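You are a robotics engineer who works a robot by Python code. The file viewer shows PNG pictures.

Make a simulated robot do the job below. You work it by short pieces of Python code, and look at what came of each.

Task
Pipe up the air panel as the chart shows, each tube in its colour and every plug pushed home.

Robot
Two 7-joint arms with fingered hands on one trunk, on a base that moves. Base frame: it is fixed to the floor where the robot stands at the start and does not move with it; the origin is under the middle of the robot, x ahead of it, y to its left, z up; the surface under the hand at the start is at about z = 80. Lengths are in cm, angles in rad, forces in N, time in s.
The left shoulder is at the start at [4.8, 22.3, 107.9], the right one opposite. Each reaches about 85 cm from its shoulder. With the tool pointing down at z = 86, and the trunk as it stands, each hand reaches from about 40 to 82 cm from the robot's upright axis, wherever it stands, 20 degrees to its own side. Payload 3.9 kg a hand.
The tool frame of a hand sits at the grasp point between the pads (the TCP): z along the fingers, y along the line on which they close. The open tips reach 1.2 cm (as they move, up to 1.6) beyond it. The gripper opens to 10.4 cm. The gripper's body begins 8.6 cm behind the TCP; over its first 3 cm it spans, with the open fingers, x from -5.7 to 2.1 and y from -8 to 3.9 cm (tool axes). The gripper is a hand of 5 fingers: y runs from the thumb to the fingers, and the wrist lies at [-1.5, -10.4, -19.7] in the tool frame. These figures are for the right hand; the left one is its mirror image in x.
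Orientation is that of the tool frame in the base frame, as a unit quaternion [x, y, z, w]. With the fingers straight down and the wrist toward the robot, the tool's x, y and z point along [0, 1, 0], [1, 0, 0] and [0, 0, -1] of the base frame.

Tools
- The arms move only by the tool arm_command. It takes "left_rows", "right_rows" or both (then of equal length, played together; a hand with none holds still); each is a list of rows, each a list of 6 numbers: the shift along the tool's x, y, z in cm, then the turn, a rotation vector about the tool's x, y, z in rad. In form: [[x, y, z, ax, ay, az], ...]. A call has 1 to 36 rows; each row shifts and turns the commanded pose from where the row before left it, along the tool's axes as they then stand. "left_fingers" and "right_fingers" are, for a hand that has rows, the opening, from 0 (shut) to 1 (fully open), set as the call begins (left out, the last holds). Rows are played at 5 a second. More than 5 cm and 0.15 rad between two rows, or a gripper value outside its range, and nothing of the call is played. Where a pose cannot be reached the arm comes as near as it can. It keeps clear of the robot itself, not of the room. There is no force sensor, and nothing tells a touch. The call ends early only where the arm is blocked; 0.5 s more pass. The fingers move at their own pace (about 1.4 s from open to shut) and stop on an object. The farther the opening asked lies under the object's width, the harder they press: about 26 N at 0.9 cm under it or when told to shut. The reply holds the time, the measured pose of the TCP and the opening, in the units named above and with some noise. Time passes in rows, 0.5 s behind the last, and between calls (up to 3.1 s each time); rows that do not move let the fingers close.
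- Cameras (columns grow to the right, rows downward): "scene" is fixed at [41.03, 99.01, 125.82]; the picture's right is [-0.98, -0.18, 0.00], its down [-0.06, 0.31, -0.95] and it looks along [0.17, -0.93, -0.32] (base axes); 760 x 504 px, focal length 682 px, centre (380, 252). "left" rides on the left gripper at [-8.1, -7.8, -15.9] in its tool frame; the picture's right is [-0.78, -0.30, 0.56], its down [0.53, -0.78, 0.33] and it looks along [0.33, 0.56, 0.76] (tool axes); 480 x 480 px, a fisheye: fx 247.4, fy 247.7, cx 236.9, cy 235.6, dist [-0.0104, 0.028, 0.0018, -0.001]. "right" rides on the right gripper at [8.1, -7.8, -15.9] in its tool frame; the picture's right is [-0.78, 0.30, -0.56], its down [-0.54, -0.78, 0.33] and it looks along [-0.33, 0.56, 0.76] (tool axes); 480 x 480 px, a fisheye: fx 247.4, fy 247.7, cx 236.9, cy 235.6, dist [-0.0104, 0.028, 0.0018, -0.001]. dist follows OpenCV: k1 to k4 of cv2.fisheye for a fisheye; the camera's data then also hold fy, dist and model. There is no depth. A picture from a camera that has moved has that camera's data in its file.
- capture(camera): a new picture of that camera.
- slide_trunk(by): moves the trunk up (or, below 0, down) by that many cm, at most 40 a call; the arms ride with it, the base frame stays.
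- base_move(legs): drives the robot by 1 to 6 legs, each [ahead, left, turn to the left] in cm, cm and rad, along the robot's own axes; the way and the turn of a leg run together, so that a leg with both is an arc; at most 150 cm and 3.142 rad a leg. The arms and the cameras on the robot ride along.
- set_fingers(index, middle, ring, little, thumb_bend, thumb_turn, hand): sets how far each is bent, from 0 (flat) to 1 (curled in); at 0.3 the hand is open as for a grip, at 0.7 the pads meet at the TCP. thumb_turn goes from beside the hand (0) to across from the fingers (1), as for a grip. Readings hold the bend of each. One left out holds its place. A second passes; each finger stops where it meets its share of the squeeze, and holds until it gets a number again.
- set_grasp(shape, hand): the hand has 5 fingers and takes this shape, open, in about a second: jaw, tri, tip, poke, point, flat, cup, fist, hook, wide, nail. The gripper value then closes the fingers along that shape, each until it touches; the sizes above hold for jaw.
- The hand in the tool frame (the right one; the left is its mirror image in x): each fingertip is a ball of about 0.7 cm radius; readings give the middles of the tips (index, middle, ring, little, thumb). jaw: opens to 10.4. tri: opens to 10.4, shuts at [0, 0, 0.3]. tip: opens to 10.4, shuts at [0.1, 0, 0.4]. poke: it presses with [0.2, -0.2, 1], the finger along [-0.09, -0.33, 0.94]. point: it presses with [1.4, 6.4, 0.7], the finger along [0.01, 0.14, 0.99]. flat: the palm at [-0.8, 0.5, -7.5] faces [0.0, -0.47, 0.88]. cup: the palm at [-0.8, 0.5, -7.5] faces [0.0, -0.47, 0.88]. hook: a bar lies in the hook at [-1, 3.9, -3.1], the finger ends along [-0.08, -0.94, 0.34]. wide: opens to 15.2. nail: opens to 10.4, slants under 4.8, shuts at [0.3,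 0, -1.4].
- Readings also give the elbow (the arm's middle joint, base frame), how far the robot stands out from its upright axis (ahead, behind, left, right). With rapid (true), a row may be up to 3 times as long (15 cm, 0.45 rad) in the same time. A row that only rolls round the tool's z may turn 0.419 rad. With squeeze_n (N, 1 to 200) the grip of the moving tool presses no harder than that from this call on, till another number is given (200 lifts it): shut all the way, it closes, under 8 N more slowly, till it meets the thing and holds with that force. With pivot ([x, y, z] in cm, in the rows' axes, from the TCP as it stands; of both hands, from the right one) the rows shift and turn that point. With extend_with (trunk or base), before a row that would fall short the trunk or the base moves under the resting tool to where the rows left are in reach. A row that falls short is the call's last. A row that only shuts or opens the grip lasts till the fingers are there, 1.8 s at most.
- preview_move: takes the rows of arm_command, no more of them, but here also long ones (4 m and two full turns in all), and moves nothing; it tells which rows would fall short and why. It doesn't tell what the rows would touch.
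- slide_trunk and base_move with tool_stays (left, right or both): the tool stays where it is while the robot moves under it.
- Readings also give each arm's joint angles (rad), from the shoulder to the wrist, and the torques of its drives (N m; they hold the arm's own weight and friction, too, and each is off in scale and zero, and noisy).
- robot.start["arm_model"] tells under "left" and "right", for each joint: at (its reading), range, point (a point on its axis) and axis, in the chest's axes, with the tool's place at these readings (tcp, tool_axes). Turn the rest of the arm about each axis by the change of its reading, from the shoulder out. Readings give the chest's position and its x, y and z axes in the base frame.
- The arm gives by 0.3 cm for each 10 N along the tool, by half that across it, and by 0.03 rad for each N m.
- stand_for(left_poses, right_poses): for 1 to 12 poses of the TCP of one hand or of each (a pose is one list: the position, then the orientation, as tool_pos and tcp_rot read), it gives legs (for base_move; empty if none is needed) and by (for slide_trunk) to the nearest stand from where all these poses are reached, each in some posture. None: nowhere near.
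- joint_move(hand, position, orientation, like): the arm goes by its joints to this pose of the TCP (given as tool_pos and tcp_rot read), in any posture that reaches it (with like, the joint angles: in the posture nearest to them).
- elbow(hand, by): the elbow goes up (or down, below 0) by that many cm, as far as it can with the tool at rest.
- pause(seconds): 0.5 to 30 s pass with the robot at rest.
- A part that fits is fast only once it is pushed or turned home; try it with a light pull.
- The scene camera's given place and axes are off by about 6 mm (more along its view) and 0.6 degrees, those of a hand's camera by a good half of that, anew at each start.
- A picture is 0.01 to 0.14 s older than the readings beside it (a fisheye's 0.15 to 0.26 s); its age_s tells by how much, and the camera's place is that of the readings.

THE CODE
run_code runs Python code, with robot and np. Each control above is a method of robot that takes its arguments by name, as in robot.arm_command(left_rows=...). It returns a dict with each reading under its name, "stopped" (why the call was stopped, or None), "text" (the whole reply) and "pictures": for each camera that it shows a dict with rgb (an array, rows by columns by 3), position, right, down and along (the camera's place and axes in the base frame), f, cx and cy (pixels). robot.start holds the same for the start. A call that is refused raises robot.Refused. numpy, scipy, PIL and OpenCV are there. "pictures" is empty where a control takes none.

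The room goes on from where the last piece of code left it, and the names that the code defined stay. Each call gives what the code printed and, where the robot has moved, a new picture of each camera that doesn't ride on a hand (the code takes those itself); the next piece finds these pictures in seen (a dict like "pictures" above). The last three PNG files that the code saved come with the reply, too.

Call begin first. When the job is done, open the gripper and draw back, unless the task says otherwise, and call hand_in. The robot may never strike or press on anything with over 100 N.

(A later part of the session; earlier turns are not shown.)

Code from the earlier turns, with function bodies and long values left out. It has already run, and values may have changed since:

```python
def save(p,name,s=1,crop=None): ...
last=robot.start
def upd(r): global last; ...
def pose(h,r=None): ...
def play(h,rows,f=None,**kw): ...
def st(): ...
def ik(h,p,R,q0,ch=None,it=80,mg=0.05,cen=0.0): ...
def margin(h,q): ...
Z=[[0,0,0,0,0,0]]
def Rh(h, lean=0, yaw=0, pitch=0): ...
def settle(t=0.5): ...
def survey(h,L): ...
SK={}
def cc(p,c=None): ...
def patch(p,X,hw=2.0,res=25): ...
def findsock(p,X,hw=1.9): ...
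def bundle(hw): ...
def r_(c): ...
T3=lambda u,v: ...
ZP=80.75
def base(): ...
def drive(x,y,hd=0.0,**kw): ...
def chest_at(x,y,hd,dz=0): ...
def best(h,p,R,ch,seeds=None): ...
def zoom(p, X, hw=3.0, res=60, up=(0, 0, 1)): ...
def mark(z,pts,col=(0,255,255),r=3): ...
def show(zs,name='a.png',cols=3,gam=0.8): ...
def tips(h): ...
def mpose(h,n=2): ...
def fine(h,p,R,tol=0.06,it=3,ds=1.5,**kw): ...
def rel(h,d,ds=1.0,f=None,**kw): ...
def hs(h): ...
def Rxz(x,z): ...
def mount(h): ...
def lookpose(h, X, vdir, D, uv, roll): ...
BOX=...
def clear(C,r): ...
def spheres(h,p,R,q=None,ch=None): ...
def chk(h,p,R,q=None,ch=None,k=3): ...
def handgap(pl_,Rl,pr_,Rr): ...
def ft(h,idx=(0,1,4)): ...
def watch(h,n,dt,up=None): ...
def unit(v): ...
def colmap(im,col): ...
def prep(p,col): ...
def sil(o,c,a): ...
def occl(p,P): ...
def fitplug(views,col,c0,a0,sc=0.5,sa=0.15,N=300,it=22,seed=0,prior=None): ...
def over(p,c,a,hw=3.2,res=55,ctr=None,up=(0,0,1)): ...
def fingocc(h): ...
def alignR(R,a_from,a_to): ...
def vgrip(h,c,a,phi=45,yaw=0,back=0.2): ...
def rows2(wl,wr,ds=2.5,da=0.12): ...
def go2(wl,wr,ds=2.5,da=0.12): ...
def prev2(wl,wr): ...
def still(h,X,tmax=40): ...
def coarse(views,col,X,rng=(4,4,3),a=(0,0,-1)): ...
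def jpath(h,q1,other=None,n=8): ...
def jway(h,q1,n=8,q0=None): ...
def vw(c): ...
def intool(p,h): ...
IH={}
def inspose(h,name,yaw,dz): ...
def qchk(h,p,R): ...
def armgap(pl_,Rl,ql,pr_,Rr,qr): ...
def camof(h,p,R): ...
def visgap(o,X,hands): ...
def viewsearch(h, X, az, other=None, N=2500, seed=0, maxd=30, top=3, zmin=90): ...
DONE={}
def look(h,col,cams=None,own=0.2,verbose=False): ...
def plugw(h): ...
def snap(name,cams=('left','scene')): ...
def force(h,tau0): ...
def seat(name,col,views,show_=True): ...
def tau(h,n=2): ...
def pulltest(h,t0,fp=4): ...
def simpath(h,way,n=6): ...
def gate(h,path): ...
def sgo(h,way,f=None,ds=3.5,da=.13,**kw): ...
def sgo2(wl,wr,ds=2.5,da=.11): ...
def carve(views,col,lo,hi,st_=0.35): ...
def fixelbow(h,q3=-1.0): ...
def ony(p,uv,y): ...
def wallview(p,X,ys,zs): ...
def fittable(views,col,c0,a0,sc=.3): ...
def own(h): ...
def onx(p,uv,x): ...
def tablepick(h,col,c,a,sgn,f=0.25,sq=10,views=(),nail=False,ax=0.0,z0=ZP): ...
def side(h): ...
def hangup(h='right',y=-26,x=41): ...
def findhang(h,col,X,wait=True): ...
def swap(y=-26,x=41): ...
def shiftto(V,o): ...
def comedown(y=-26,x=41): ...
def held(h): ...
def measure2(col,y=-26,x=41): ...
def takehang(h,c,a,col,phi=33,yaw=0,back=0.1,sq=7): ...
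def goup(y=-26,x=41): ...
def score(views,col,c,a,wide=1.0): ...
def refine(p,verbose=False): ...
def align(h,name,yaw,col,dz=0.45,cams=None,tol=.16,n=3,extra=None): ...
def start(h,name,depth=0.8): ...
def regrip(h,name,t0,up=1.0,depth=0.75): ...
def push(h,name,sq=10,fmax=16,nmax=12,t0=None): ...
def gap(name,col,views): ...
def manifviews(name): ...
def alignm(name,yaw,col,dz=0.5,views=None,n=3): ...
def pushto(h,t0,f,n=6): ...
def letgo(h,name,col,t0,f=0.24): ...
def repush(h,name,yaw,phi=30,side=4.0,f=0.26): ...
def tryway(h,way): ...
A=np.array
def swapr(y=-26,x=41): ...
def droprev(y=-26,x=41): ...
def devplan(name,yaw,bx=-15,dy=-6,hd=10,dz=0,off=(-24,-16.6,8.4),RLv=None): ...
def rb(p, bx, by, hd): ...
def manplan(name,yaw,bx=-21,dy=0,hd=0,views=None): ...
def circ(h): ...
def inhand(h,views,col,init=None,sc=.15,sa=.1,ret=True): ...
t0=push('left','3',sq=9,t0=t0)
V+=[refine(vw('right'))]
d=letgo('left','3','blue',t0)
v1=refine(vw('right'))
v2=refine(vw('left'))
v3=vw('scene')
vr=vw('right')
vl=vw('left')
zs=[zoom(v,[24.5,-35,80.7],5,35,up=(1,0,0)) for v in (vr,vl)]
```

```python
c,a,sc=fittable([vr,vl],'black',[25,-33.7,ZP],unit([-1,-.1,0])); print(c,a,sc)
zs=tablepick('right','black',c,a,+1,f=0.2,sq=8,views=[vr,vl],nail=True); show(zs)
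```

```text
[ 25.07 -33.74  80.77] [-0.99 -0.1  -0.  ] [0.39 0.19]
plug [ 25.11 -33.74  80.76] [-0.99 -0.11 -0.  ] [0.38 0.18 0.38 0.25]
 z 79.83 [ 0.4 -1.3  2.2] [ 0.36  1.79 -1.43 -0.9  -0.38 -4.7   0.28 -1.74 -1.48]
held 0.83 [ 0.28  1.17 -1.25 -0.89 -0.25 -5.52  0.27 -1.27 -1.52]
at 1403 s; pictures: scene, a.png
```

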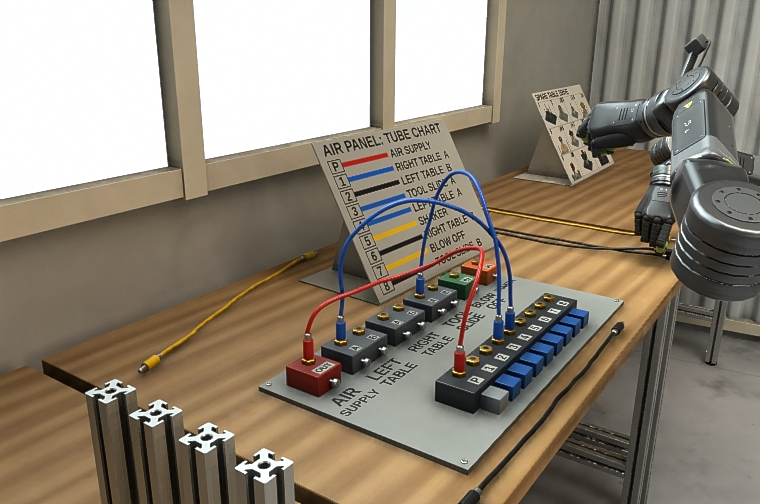

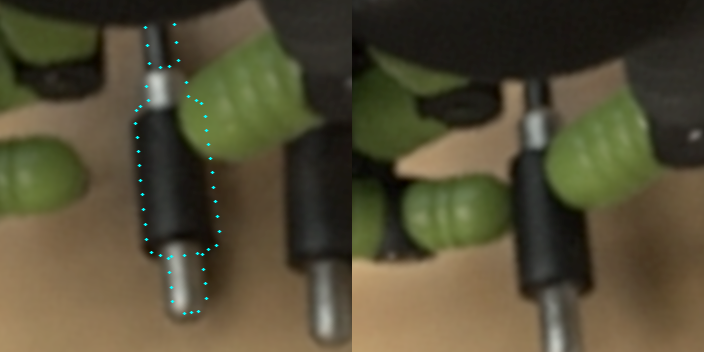

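```python
sgo('right',(A([27,-32,89.]),Rh('right',5,78)),ds=1.5,da=.07); print(held('right'))
drive(-17.3,-20,0,tool_stays='right'); print(held('right'))
for w in ((A([32,-30,103.]),Rh('right',25,45)),(A([37,-29,124.]),Rh('right',55,5,10)),(A([41,-26,145.]),Rh('right',80,-30,10))):
    sgo('right',w,ds=1.8,da=.08); print(held('right'))
st()
c,a,V=findhang('left','black',[41,-26,94.5])
show([over(p,c,a) for p in V])
```

```text
2.52
2.52
2.52
2.52
2.22
left [ 33.83 -13.11 108.03] x [-0.05  0.57 -0.82] y [0.96 0.26 0.12] z [ 0.28 -0.78 -0.56] w 2.64 q [ 1.46  0.91 -1.04  2.21  0.85 -1.05  1.92] elb [  8.32  27.01 105.98]
right [ 41.02 -25.78 145.1 ] x [0.08 0.15 0.99] y [ 0.77 -0.64  0.03] z [ 0.64  0.75 -0.17] w 0.7 q [ 2.05  0.32 -0.74  1.42  0.72 -1.47  2.04] elb [ 16.07 -51.14 122.18]
base [-17.16 -19.92] -0.2 trunk [-21.3, 17.8] t 1417.0
still (15, 0.034)
coarse [ 40.5  -27.25  96.25] 0.45
fit [ 40.66 -27.4   96.18] [ 0.08 -0.25 -0.96] [ 0.03  0.09 -0.1 ] 2.37
at 1438 s; pictures: scene, a.png
```

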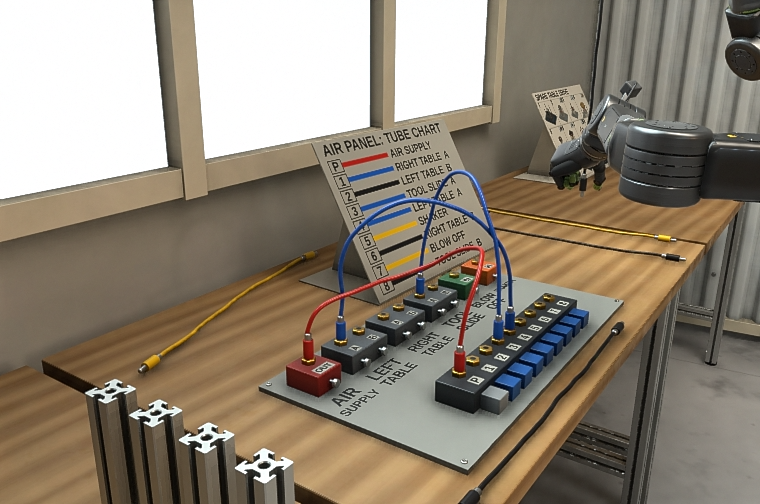

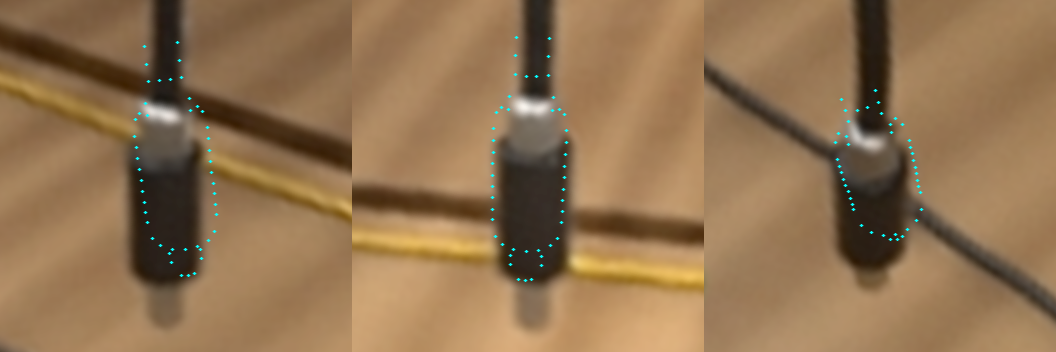

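```python
for p in V:
    z=zoom(p,c,3.2,55)['rgb']; print([z[y,x].tolist() for y,x in ((230,165),(200,175),(260,170),(300,168),(250,100),(140,165))])
z=zoom(vr,[25.07,-33.74,80.8],3.2,55,up=(1,0,0))['rgb']; print([z[y,x].tolist() for y,x in ((176,176),(176,150),(176,200),(176,230),(176,100))])
```

```text
[[28, 21, 16], [28, 22, 16], [27, 21, 17], [93, 72, 51], [137, 100, 64], [79, 68, 55]]
[[32, 25, 20], [34, 27, 22], [32, 24, 19], [121, 92, 64], [206, 155, 65], [94, 83, 69]]
[[26, 18, 11], [25, 19, 11], [29, 18, 9], [162, 122, 83], [132, 96, 63], [172, 163, 154]]
[[68, 71, 67], [45, 44, 38], [30, 28, 21], [92, 73, 49], [172, 140, 100]]
at 1438 s; pictures: none, as the robot has not moved
```

```python
colmap0=colmap
def colmap(im,col):
    if col!='black': return colmap0(im,col)
    im=im.astype(np.float32); mx=im.max(2); ch=mx-im.min(2)
    return np.clip(np.minimum((100-mx)/50,(36-ch)/14),0,1)
for p in V: p.pop('prepblack',None)
c0,q=coarse(V,'black',A([41,-26,94.5])); print(c0,q)
c,a,sc=fitplug(V,'black',c0,[0,0,-1],0.4,.1); print(c,a,sc)
show([over(p,c,a) for p in V])
```

```text
[ 40.5  -27.    95.75] 0.9563492139180502
[ 40.56 -27.03  95.88] [ 0.08 -0.1  -0.99] [0.54 0.41 0.49]
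at 1438 s; pictures: a.png
```

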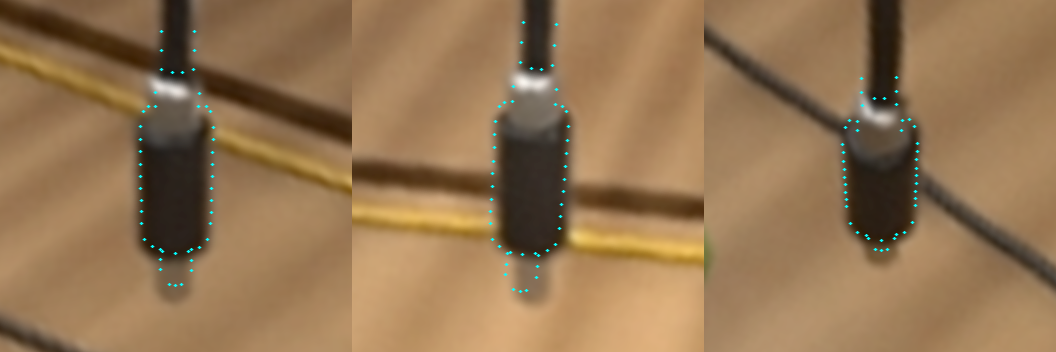

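```python
def even(h,sq=7,n=2,tol=.22):
    s=1 if h=='right' else -1
    for i in range(n+1):
        T=np.array(last[h+'_fingertips']); d=T[0,1]-T[1,1]; print(' even',ft(h))
        if abs(d)<=tol or i==n: return d
        play(h,Z,0.27); R=pose(h)[1]; rel(h,R[:,0]*s*np.clip(d*.6,-.3,.3),0.3); settle(1.5); play(h,Z,0.0,squeeze_n=sq); settle(.7)
def vert(a,k=2): return unit(a+k*A([0,0,-1.]))
zs=takehang('left',c,vert(a),'black',back=0.3); even('left'); print(held('left'),held('right'))
zs.append(zoom(vw('scene'),pose('left')[0],5,35.2)); show(zs,gam=.6)
```

```text
servo [-0.27  0.36  0.17] [0.55]
 servo [-0.09 -0.04 -0.11] [0.52]
held left 0.55 [-0.81  0.69  0.4   0.92  0.9   0.39 -0.06 -1.21  0.31]
 even [-0.81  0.69  0.4   0.92  0.9   0.39 -0.06 -1.21  0.31]
2.11 2.49
at 1445 s; pictures: scene, a.png
```

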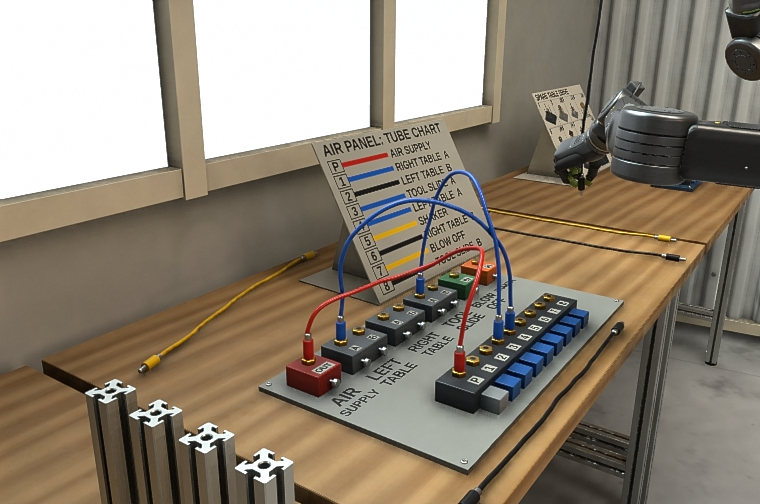

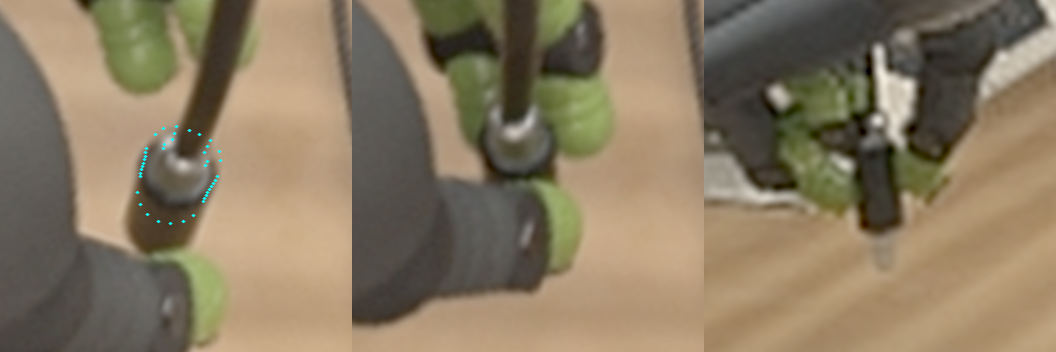

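```python
swap(); print(ft('left'))
c,a,V=findhang('right','black',[40.5,-15.5,96])
show([over(p,c,a) for p in V],gam=.6)
```

```text
2.25 2.22 [ 1.38  0.81 -1.17  1.86  0.15 -0.21  1.71]
2.4 2.22 [ 2.24  0.82 -1.78  1.73  0.2  -0.11  1.23]
2.4 2.33 [ 2.67  0.44 -2.07  1.3  -0.2   0.1   0.7 ]
[-0.92  0.52  0.32  0.82  1.11  0.44 -0.11 -1.25  0.33]
still (23, 0.042)
coarse [ 40.75 -16.75  96.75] 0.9
fit [ 40.66 -16.82  96.65] [ 0.07  0.07 -0.99] [0.58 0.66 0.61] 2.29
at 1490 s; pictures: scene, a.png
```

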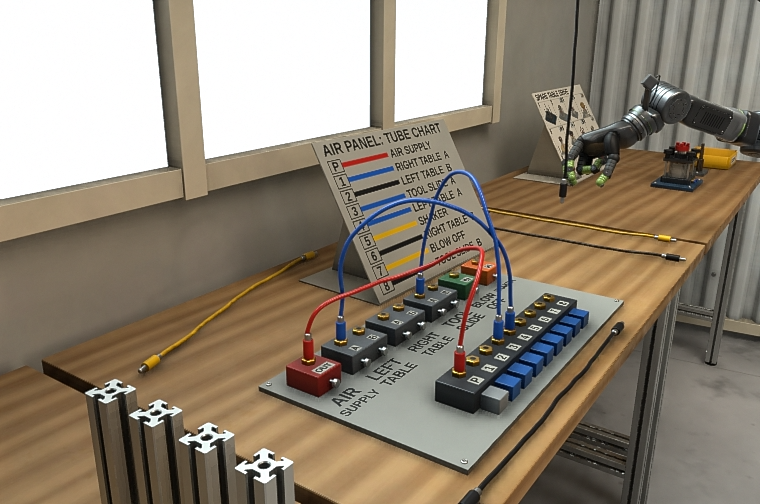

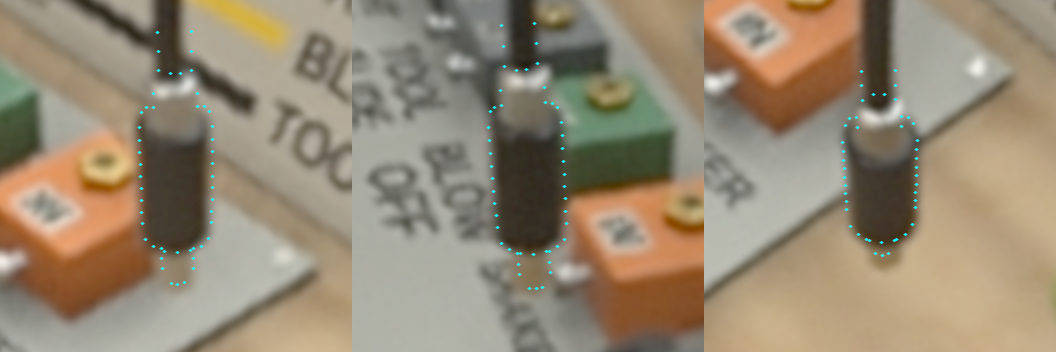

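```python
zs=takehang('right',c,vert(a),'black',back=0.3); even('right'); print(held('left'),held('right'))
zs.append(zoom(vw('scene'),pose('right')[0],5,35.2)); show(zs,'b.png',gam=.6)
comedown()
zs=measure2('black'); show(zs,gam=.6); print(ft('left'),ft('right'))
```

```text
servo [0.28 0.42 0.13] [0.58]
 servo [-0.09  0.1   0.01] [0.57]
held right 0.75 [ 0.89  1.09  0.42 -0.93  0.89  0.44 -0.07 -1.29  0.3 ]
 even [ 0.89  1.09  0.42 -0.93  0.89  0.44 -0.07 -1.29  0.3 ]
2.16 2.38
max span 36.0
2.3 2.29 [ 2.31  1.14 -2.02  1.76  1.99 -0.74  0.74]
[ 1.42  1.09 -0.86  1.76  1.61 -1.14  0.86] [ 1.58  0.48 -1.2   1.63  1.1  -1.12  1.36]
right G [ 0.05 -0.07  0.35] 1.31 c [-0.24 -0.12  1.05] a [-0.48 -0.1   0.87] tip [-1.51 -0.4   3.36] phi 29 tilt -6 [0.25 0.35 0.57] rep 0.0
left G [ 0.22 -0.03  0.33] 1.31 c [0.43 0.05 0.59] a [ 0.6  -0.17  0.78] tip [ 2.01 -0.4   2.67] phi 37 tilt -10 [0.15 0.47 0.46] rep 0.0
[-0.89  0.66  0.3   0.87  1.11  0.36  0.   -1.32  0.34] [ 0.83  0.99  0.39 -0.93  0.8   0.29  0.05 -1.38  0.36]
at 1517 s; pictures: scene, b.png, a.png
```

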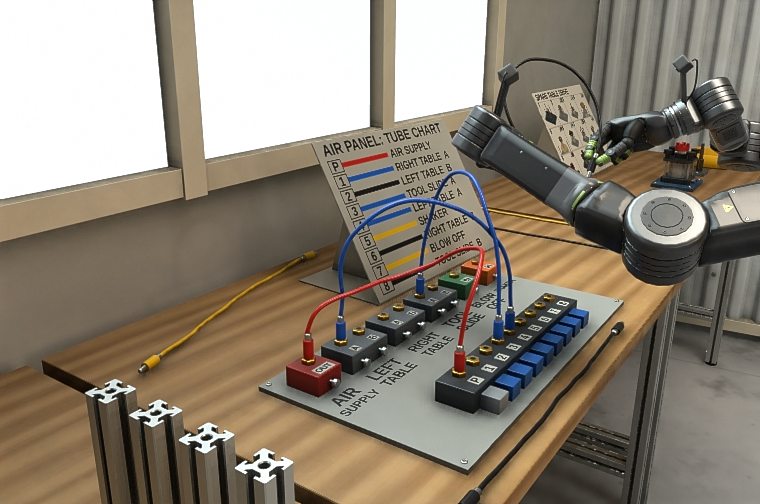

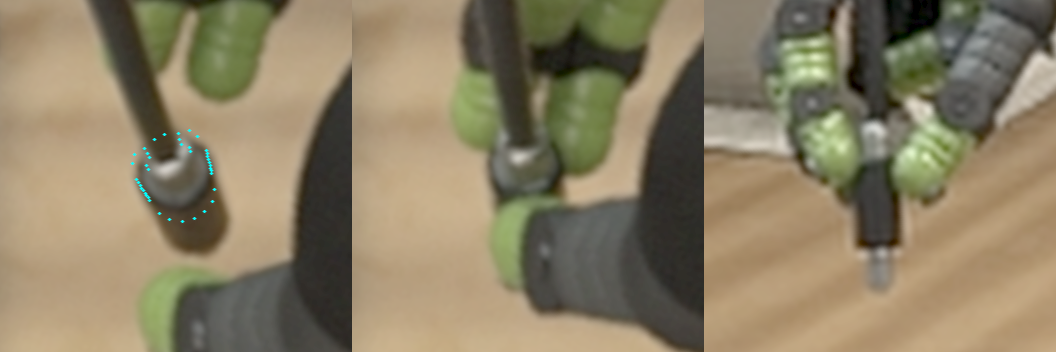

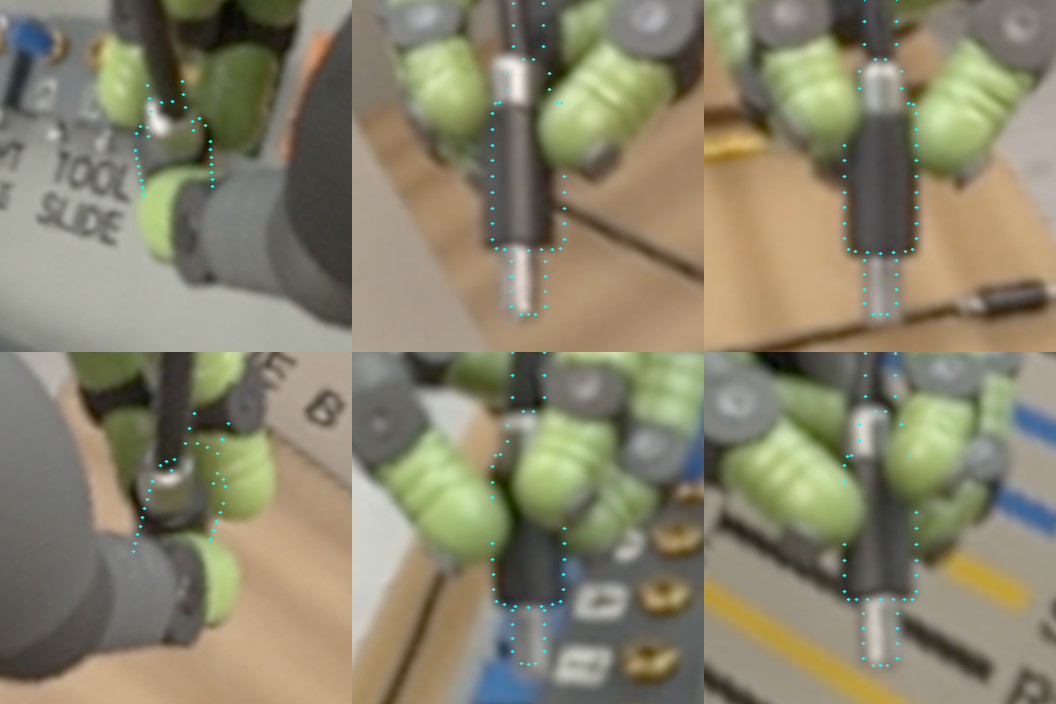

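```python
name='LB'; bx,by,hd=-15,SK[name][1]-6,10; dh=hd-np.degrees(base()[2])
devplan(name,40)
sgo2((A([34,-8,106.]),Rh('left',55,0,5)),(A([40,-24,110.]),Rh('right',40,5)))
sgo2((rb([25,24,106],bx,by,hd),Rh('left',58,5-dh,8)),(rb([43,23,117],bx,by,hd),Rh('right',35,25-dh,8))); print(held('left'),held('right'))
drive(bx,by,hd); st(); print(held('left'),held('right'))
pL=SK[name]+[-24,-16.6,8.4]; RLv=Rh('left',78,5,12)
sgo2((pL+[-1,1,7],RLv),inspose('right',name,40,22)); st(); settle()
save(vw('left'),'a.png',1.5); save(vw('right'),'b.png',1.5)
```

```text
L [ 0.34  0.05 -0.91  2.13 -0.11 -0.8   1.72] 0.0 [(4.1, 'manif', 'lPIP'), (5.5, 'sol', 'lPIP'), (7.7, 'plate', 'lPIP')]
L [ 0.27 -0.   -0.86  2.13 -0.06 -0.8   1.61] 0.0 [(4.1, 'manif', 'lPIP'), (5.5, 'sol', 'lPIP'), (7.7, 'plate', 'lPIP')]
R [50.09 35.17 88.72] [ 1.24  0.38 -0.81  1.09  1.41 -1.09  0.03] 0.0 [(4.4, 'dev', 'iDIP'), (7.1, 'manif', 'elbow'), (8.0, 'sol', 'elbow')] (15.5, 'iPIP', 'wrist')
2.3 2.29
left [ 25.09  24.42 105.96] x [-0.04  0.53 -0.84] y [0.98 0.2  0.08] z [ 0.21 -0.82 -0.53] w 0.77 q [ 1.43  0.35 -1.14  2.33  0.58 -1.38  2.17] elb [ 13.75  66.84 102.44]
right [ 42.89  23.46 116.7 ] x [-0.35  0.74  0.58] y [0.93 0.35 0.11] z [-0.12  0.57 -0.81] w 0.46 q [ 1.72  0.81 -0.9   1.55  1.61 -1.32  0.76] elb [ 20.22  -9.73 111.39]
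base [-15.17  29.62] 10.2 trunk [-21.4, 17.7] t 1526.3
2.3 2.38
left [24.79 19.85 99.84] x [-0.02  0.21 -0.98] y [0.96 0.29 0.04] z [ 0.29 -0.93 -0.2 ] w 0.78 q [ 1.01  0.26 -1.31  2.29 -0.1  -1.16  2.42] elb [ 9.33 63.4  90.05]
right [ 50.02  35.03 110.51] x [-0.6   0.64  0.48] y [0.76 0.64 0.1 ] z [-0.24  0.43 -0.87] w 0.46 q [ 1.72  0.37 -0.96  0.96  1.62 -1.31  0.19] elb [ 25.52   3.64 111.36]
base [-15.18  29.63] 10.2 trunk [-21.4, 17.7] t 1529.1
at 1530 s; pictures: scene, a.png, b.png
```

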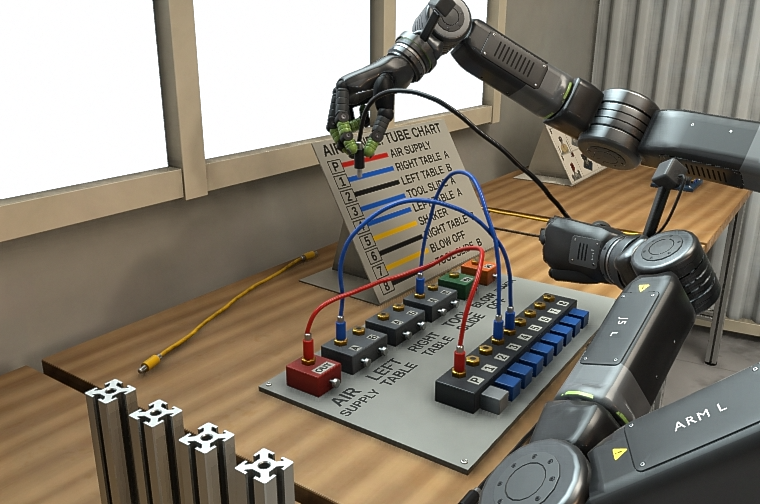

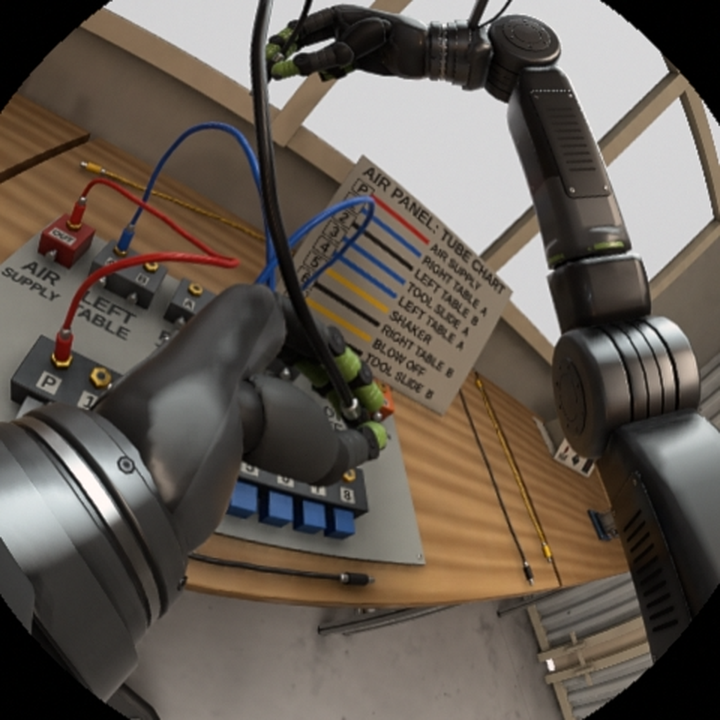

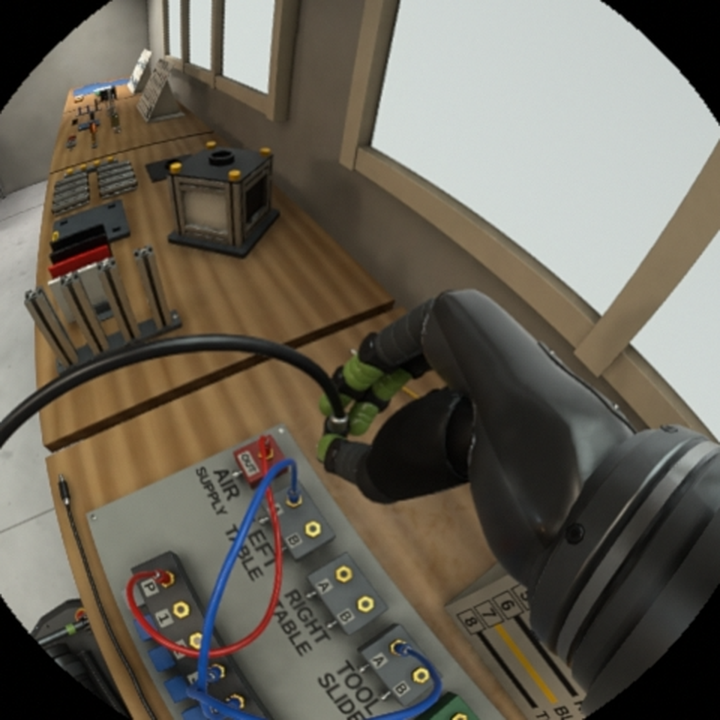

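```python
t0=tau('right')
p,R=inspose('right',name,40,10); sgo('right',(p+[1,-.5,0],R),ds=1.5); settle(); s1=vw('scene')
sgo('right',inspose('right',name,40,2.0),ds=1.2); sgo('left',(pL+[-1,0,1],RLv),ds=1.5); settle(); print(held('left'),held('right')); st()
zs,V=look('right','black',verbose=True); print(plugw('right')[0]-SK[name],plugw('right')[1]); show(zs,gam=.6); save(V[1],'b.png',1.5)
```

```text
2.3 2.31
left [24.97 18.68 94.22] x [-0.02  0.21 -0.98] y [0.96 0.29 0.05] z [ 0.29 -0.94 -0.2 ] w 0.78 q [ 0.91  0.28 -1.39  2.19 -0.27 -1.03  2.47] elb [ 6.77 63.38 87.01]
right [49.98 35.19 90.4 ] x [-0.6   0.64  0.48] y [0.76 0.64 0.11] z [-0.24  0.43 -0.87] w 0.51 q [ 1.35  0.45 -1.01  1.12  1.57 -1.01  0.08] elb [ 23.65   0.91 100.16]
base [-15.18  29.63] 10.2 trunk [-21.4, 17.7] t 1537.0
right [('1', [0.13, -0.07]), ('2', [0.14, -0.05]), ('RA', [0.07, -0.08]), ('RB', [0.05, -0.05])]
left [('1', [0.31, 0.1]), ('2', [0.31, 0.08]), ('LB', [0.32, 0.05]), ('RA', [0.32, 0.12])]
right G [ 0.09 -0.02  0.32] 1.26 c [-0.18 -0.18  0.98] a [-0.48 -0.11  0.87] tip [-1.45 -0.48  3.29] phi 29 tilt -7 [0.32 0.46 0.6 ] rep 0.0
[-0.2  -0.01  2.16] [-0.01 -0.   -1.  ]
at 1537 s; pictures: scene, a.png, b.png
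```

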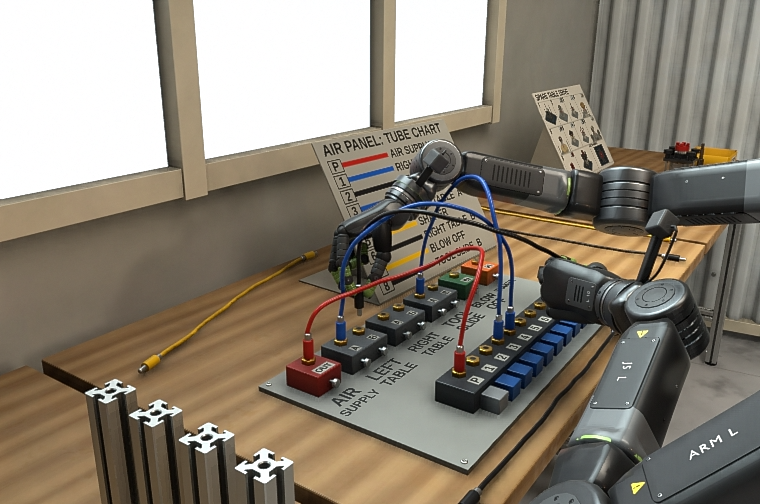

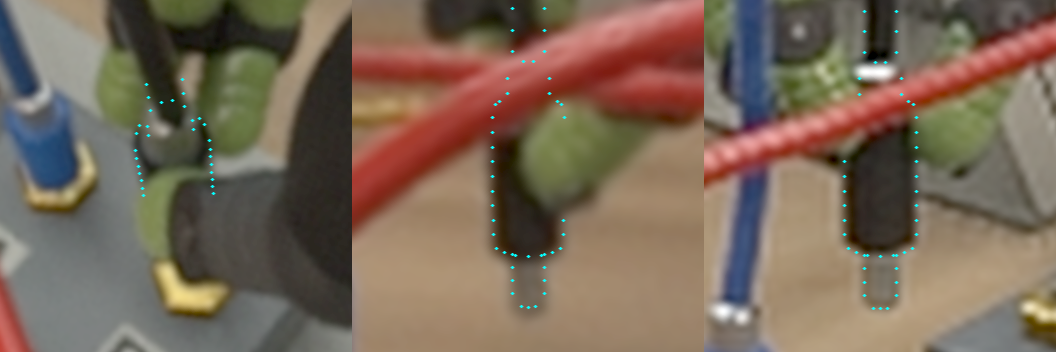

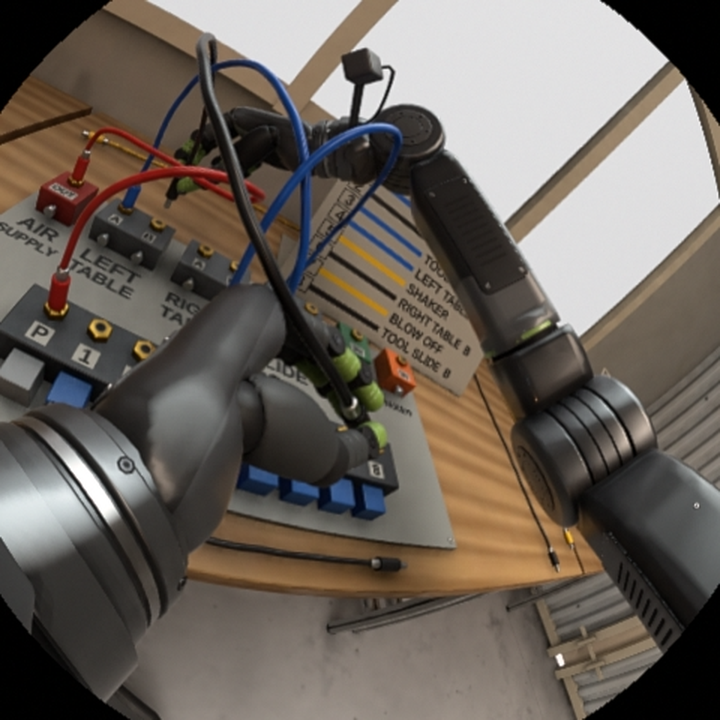

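```python
zs=align('right','LB',40,'black',dz=0.55); show(zs,'b.png',gam=.6)
t0=start('right','LB',0.7)
t0=push('right','LB',t0=t0)
V=[refine(vw('left')),vw('scene')]; show(gap('LB','black',V),gam=.6)
```

```text
right G [ 0.12 -0.02  0.32] 1.24 c [-0.08 -0.17  1.05] a [-0.47 -0.08  0.88] tip [-1.34 -0.37  3.38] phi 28 tilt -4 [0.32 0.49 0.65] rep 0.0
  off [0.24 0.17 0.45] axis [ 0.02  0.03 -1.  ]
right G [ 0.06 -0.09  0.4 ] 1.27 c [-0.13 -0.19  1.06] a [-0.45 -0.1   0.89] tip [-1.32 -0.46  3.41] phi 27 tilt -6 [0.35 0.45 0.65] rep 0.0
  off [ 0.07 -0.07  0.58] axis [-0.04  0.   -1.  ]
0 tip [-0.16  0.09 -0.05] F [ 0.9 -0.3 -0.3] [ 0.92  1.01  0.4  -0.84  0.84  0.32  0.   -1.34  0.38]
1 tip [ 0.02  0.12 -0.15] F [ 0.7 -0.4  1.3] [ 0.92  1.01  0.4  -0.84  0.84  0.32 -0.02 -1.14  0.3 ]
2 tip [-0.08  0.13 -0.32] F [2.3 1.5 3.4] [ 0.92  1.01  0.4  -0.86  0.69  0.3  -0.02 -1.14  0.3 ]
3 tip [-0.03  0.07 -0.46] F [0.8 0.2 5.2] [ 0.92  1.01  0.4  -0.86  0.69  0.3   0.07 -1.19  0.3 ]
 cmd -0.35 tip [ 0.01  0.1  -0.65] F [-1.8 -1.9  7.9] [ 1.01  0.71 -1.22]
 cmd -0.70 tip [ 0.    0.18 -0.7 ] F [ 1.6  1.3 10. ] [ 1.01  0.71 -1.22]
 cmd -1.05 tip [ 0.14  0.09 -0.91] F [-1.3 -2.2 12.6] [ 1.01  0.71 -1.17]
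 cmd -1.25 tip [-0.05  0.05 -0.98] F [ 0.4 -0.2 13.5] [ 1.01  0.71 -1.17]
 cmd -1.45 tip [ 0.01  0.06 -1.42] F [-1.9 -1.1 12.4] [ 0.98  0.81 -1.24]
LB gap 0.66 score 0.59
at 1557 s; pictures: scene, b.png, a.png
```

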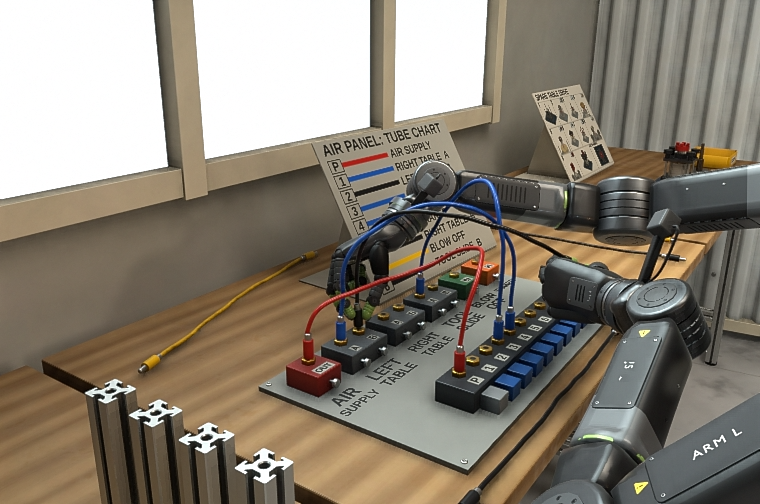

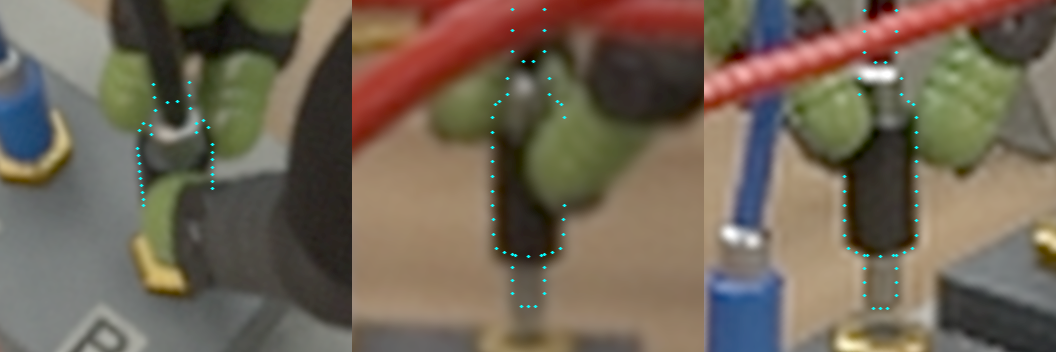

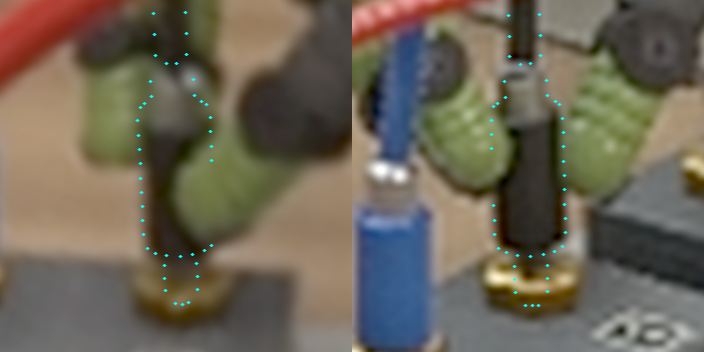

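```python
c,a=IH['right']; IH['right']=(c-0.5*a,a)
t0=push('right','LB',sq=12,t0=t0,fmax=18)
V=[refine(vw('left')),vw('scene')]; show(gap('LB','black',V),gam=.6); print(ft('right'),ft('left'))
```

```text
cmd -0.35 tip [-0.14 -0.   -1.36] F [-2.6 -1.9 11.1] [ 0.88  0.84 -1.2 ]
 cmd -0.70 tip [-0.12 -0.03 -1.41] F [ 0.3  0.1 12.9] [ 1.02  0.77 -1.28]
 cmd -1.05 tip [-0.1  -0.11 -1.64] F [ 0.6 -1.  14.2] [ 1.08  0.79 -1.18]
 cmd -1.25 tip [-0.06 -0.14 -1.83] F [ 0.1 -2.  16.3] [ 1.08  0.79 -1.18]
LB gap 0.22 score 0.56
[ 0.96  1.08  0.38 -0.74  0.79  0.43  0.   -1.18  0.21] [-0.81  0.61  0.26  0.89  1.    0.41 -0.14 -1.3   0.35]
at 1563 s; pictures: scene, a.png
```

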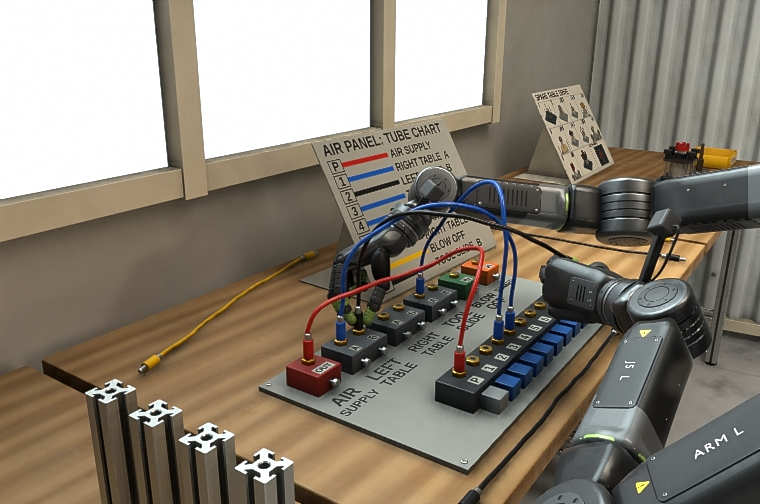

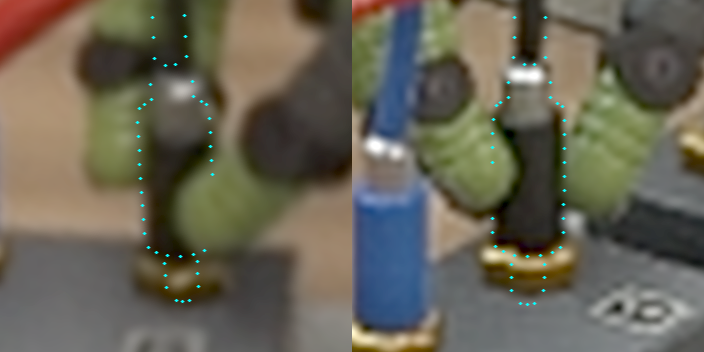

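```python
d=letgo('right','LB','black',t0)
rel('right',d*2+[0,0,4],1.5); rel('right',d*1+[0,0,17],2); print(held('left')); settle()
s=vw('scene'); show(gap('LB','black',[s])+gap('LA','blue',[s])+gap('TA','blue',[s]),gam=.6)
k=SK['2']; VA=(k+[-15,-12,6],Rh('right',75,38,5)); VB=manifviews('2')[1]
for yw in (15,30): manplan('2',yw,views=(VA,VB))
```

```text
home [ 0.1 -2.  16.3] [-0.06 -0.14 -1.83]
pull [ 0.7 -0.1 -5.5] rose 0.30
again [-0.8 -3.1 11. ] 0.12
2.3
LB gap 0.28 score 0.82
LA gap 0.30 score 0.74
TA gap 0.36 score 0.66
L [32.1  30.   88.35] [ 0.81  0.37 -0.84  2.05  0.2  -1.35  1.47] 0.0 [(3.7, 'manif', 'tIP'), (5.3, 'sol', 'tIP'), (7.5, 'plate', 'tIP')]
  R [17.27 18.03 90.59] [ 0.35  0.67 -0.17  1.87  1.97 -1.25  0.27] 0.0 [(4.3, 'sol', 'lPIP'), (4.7, 'manif', 'lMCP')] (12.9, 'tMCP', 'iDIP') az -118 D 35 vis 1.1
  R [13.27 34.43 89.09] [ 0.41  0.7  -0.81  2.25  1.03 -0.44  1.13] 0.0 [(5.0, 'table', 'lPIP'), (7.3, 'plate', 'lPIP')] (4.9, 'flange', 'iPIP') az -154 D 30 vis 0.5
L [32.11 29.96 88.35] [ 0.68  0.14 -0.76  2.04 -0.17 -1.57  1.47] 0.0 [(3.7, 'manif', 'tIP'), (5.3, 'sol', 'tIP'), (7.5, 'plate', 'tIP')]
  R [17.27 18.03 90.59] [ 0.35  0.67 -0.17  1.87  1.97 -1.25  0.27] 0.0 [(4.3, 'sol', 'lPIP'), (4.7, 'manif', 'lMCP')] (11.6, 'tMCP', 'iDIP') az -118 D 35 vis 0.8
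  R [13.27 34.43 89.09] [ 0.41  0.7  -0.81  2.25  1.03 -0.44  1.13] 0.0 [(5.0, 'table', 'lPIP'), (7.3, 'plate', 'lPIP')] (3.0, 'flange', 'iPIP') az -154 D 30 vis 0.6
at 1579 s; pictures: scene, a.png
```

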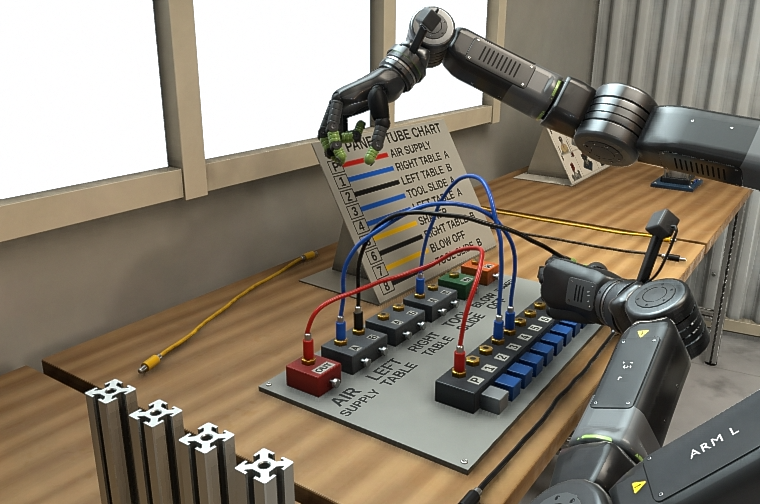

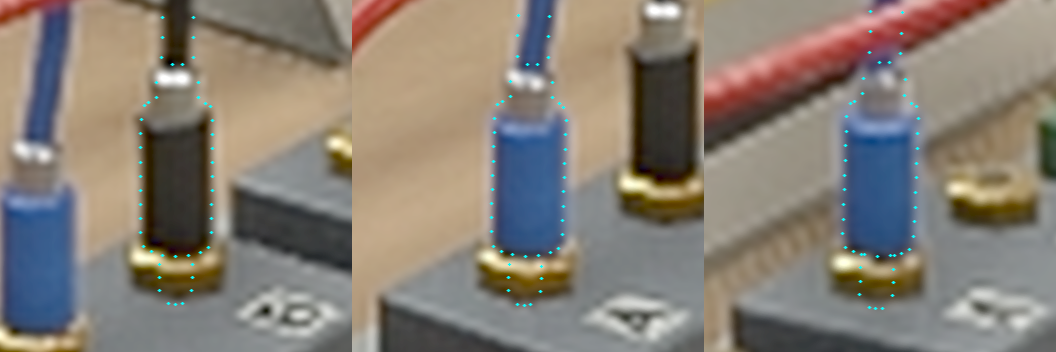

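```python
sgo('right',[(A([47,18,117.]),Rh('right',35,35,8)),(A([38,3,114.]),Rh('right',50,30,8))],ds=3)
sgo('left',(A([26,22,98.]),Rh('left',55,12,6)),ds=2); print(held('left'))
drive(-21,30,0,tool_stays='left')
sgo('right',[(A([24,4,103.]),Rh('right',65,35,5))])
sgo('left',[(A([25,30,96.]),Rh('left',40,20)),(A([26,30.5,92.]),Rh('left',35,22))],ds=1.6); print(held('left'),ft('left'))
sgo('right',VA); settle()
V=[refine(vw('left')),refine(vw('right'))]; V[0]['wt']=.3
sgo('right',(k+[-22,-4,5],Rh('right',78,22,5))); settle(); V+=[refine(vw('right'))]
zs=inhand('left',V,'black',IH['left'],sc=.2,sa=.15); show(zs,gam=.6); print(ft('left')); save(V[1],'b.png',1.5)
```

```text
2.28
off by 0.41 cm 0.006 rad
2.1 [-0.91  0.4   0.3   0.87  0.97  0.51 -0.14 -1.13  0.28]
left G [ 0.2  -0.    0.36] 1.18 c [0.45 0.05 0.56] a [ 0.55 -0.11  0.83] tip [ 1.92 -0.23  2.75] phi 34 tilt -6 [0.29 0.43 0.33] rep 0.0
[-0.91  0.4   0.3   0.87  0.97  0.51 -0.14 -1.13  0.28]
at 1595 s; pictures: scene, a.png, b.png
```

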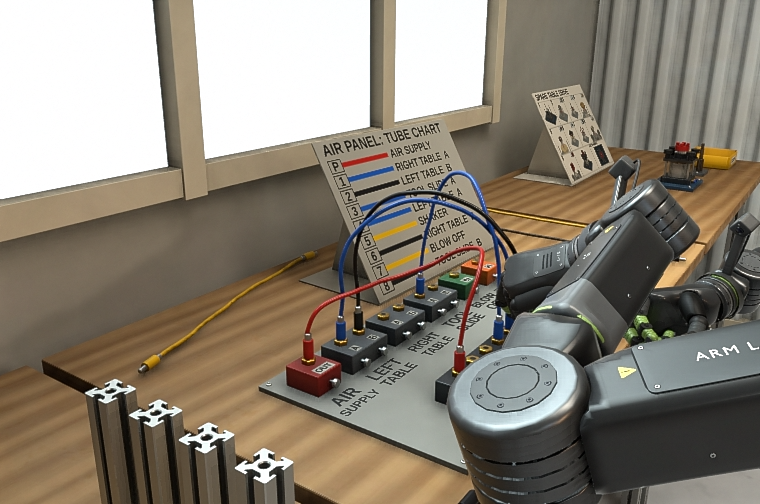

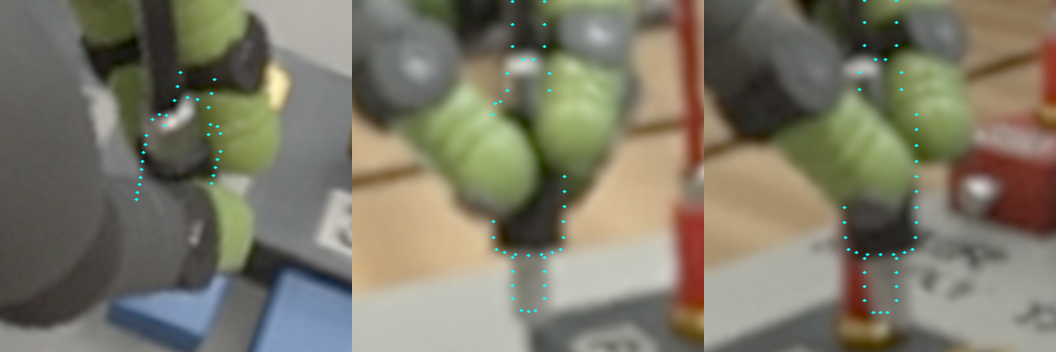

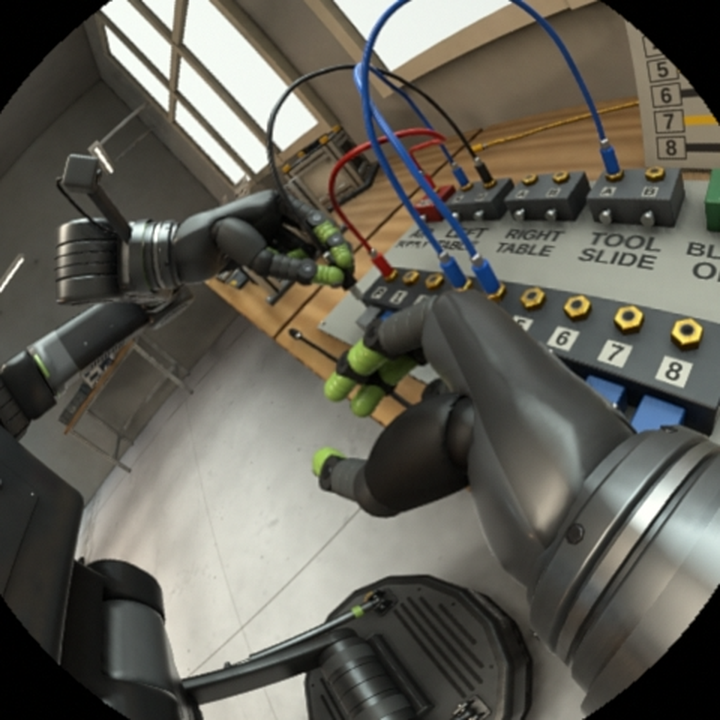

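```python
def plugboxes():
    for n in DONE: BOX['p'+n]=(list(SK[n]+[-.55,-.55,0]),list(SK[n]+[.55,.55,3.6]))
plugboxes()
VC=(k+[-22,-4,5],Rh('right',78,22,5))
for yw in (25,35,45,55):
    p,R=inspose('left','2',yw,-1.5); q,n=ik('left',p,R,last['left_joint angles']); print(yw,q,round(n,3),chk('left',p,R,q,k=4),[handgap(p,R,*v) for v in (VA,VC)],[round(visgap(camof('right',*v)['position'],k+[0,0,1],[('left',p+[0,0,2],R)]),1) for v in (VA,VC)])
```

```text
25 [ 1.25  0.47 -1.37  2.    0.32 -1.45  2.05] 0.001 [(-0.7, 'pP', 'lPIP'), (2.1, 'manif', 'tIP'), (3.1, 'p3', 'tIP'), (3.7, 'sol', 'tIP')] [(11.9, 'cam', 'iPIP'), (8.3, 'wrist', 'iDIP')] [np.float64(1.0), np.float64(0.9)]
35 [ 1.26  0.38 -1.39  1.97  0.28 -1.64  2.19] 0.0 [(0.2, 'pP', 'lPIP'), (2.1, 'manif', 'tIP'), (2.6, 'p3', 'tIP'), (3.7, 'sol', 'tIP')] [(10.6, 'flange', 'iDIP'), (6.4, 'wrist', 'iDIP')] [np.float64(0.9), np.float64(0.9)]
45 [ 1.26  0.29 -1.4   1.91  0.25 -1.81  2.3 ] 0.0 [(1.3, 'pP', 'rPIP'), (2.1, 'manif', 'tIP'), (2.1, 'p3', 'tIP'), (3.7, 'sol', 'tIP')] [(8.6, 'flange', 'iDIP'), (4.8, 'wrist', 'iPIP')] [np.float64(0.8), np.float64(1.0)]
55 [ 1.3   0.2  -1.44  1.83  0.28 -1.96  2.44] 0.0 [(1.5, 'p3', 'tIP'), (1.9, 'pP', 'rPIP'), (2.1, 'manif', 'tIP'), (3.7, 'sol', 'tIP')] [(6.7, 'flange', 'iDIP'), (3.5, 'wrist', 'iPIP')] [np.float64(0.8), np.float64(1.1)]
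at 1595 s; pictures: none, as the robot has not moved
```

```python
p,R=inspose('left','2',45,1.3)
sgo('left',(p+[-5,0,1],R),ds=1.5,da=.07); sgo('left',(p,R),ds=1.2); print(held('left'),ft('left'))
zs=alignm('2',45,'black',dz=0.6,views=(VA,VC),n=2); show(zs,gam=.6); print(ft('left'))
```

```text
2.1 [-0.91  0.4   0.3   0.87  0.97  0.51 -0.14 -1.13  0.28]
left G [ 0.2  -0.    0.36] 1.18 c [ 0.41 -0.06  0.58] a [ 0.32 -0.18  0.93] tip [ 1.27 -0.52  3.04] phi 19 tilt -10 [0.25 0.39 0.39] rep 0.0
  off [ 0.21 -0.73  0.74] axis [ 0.12 -0.23 -0.96]
left G [ 0.2  -0.    0.36] 1.18 c [ 0.43 -0.08  0.54] a [ 0.31 -0.26  0.91] tip [ 1.26 -0.78  2.96] phi 19 tilt -15 [0.26 0.37 0.39] rep 0.0
  off [-0.09 -0.13  0.64] axis [-0.06 -0.07 -1.  ]
Traceback (most recent call last):
  File "code153", line 3, in <module>
    zs=alignm('2',45,'black',dz=0.6,views=(VA,VC),n=2); show(zs,gam=.6); print(ft('left'))
  File "code100", line 10, in alignm
    else: show(zs); raise RuntimeError('not aligned')
                    ^^^^^^^^^^^^^^^^^^^^^^^^^^^^^^^^^
RuntimeError: not aligned
at 1611 s; pictures: scene, a.png
```

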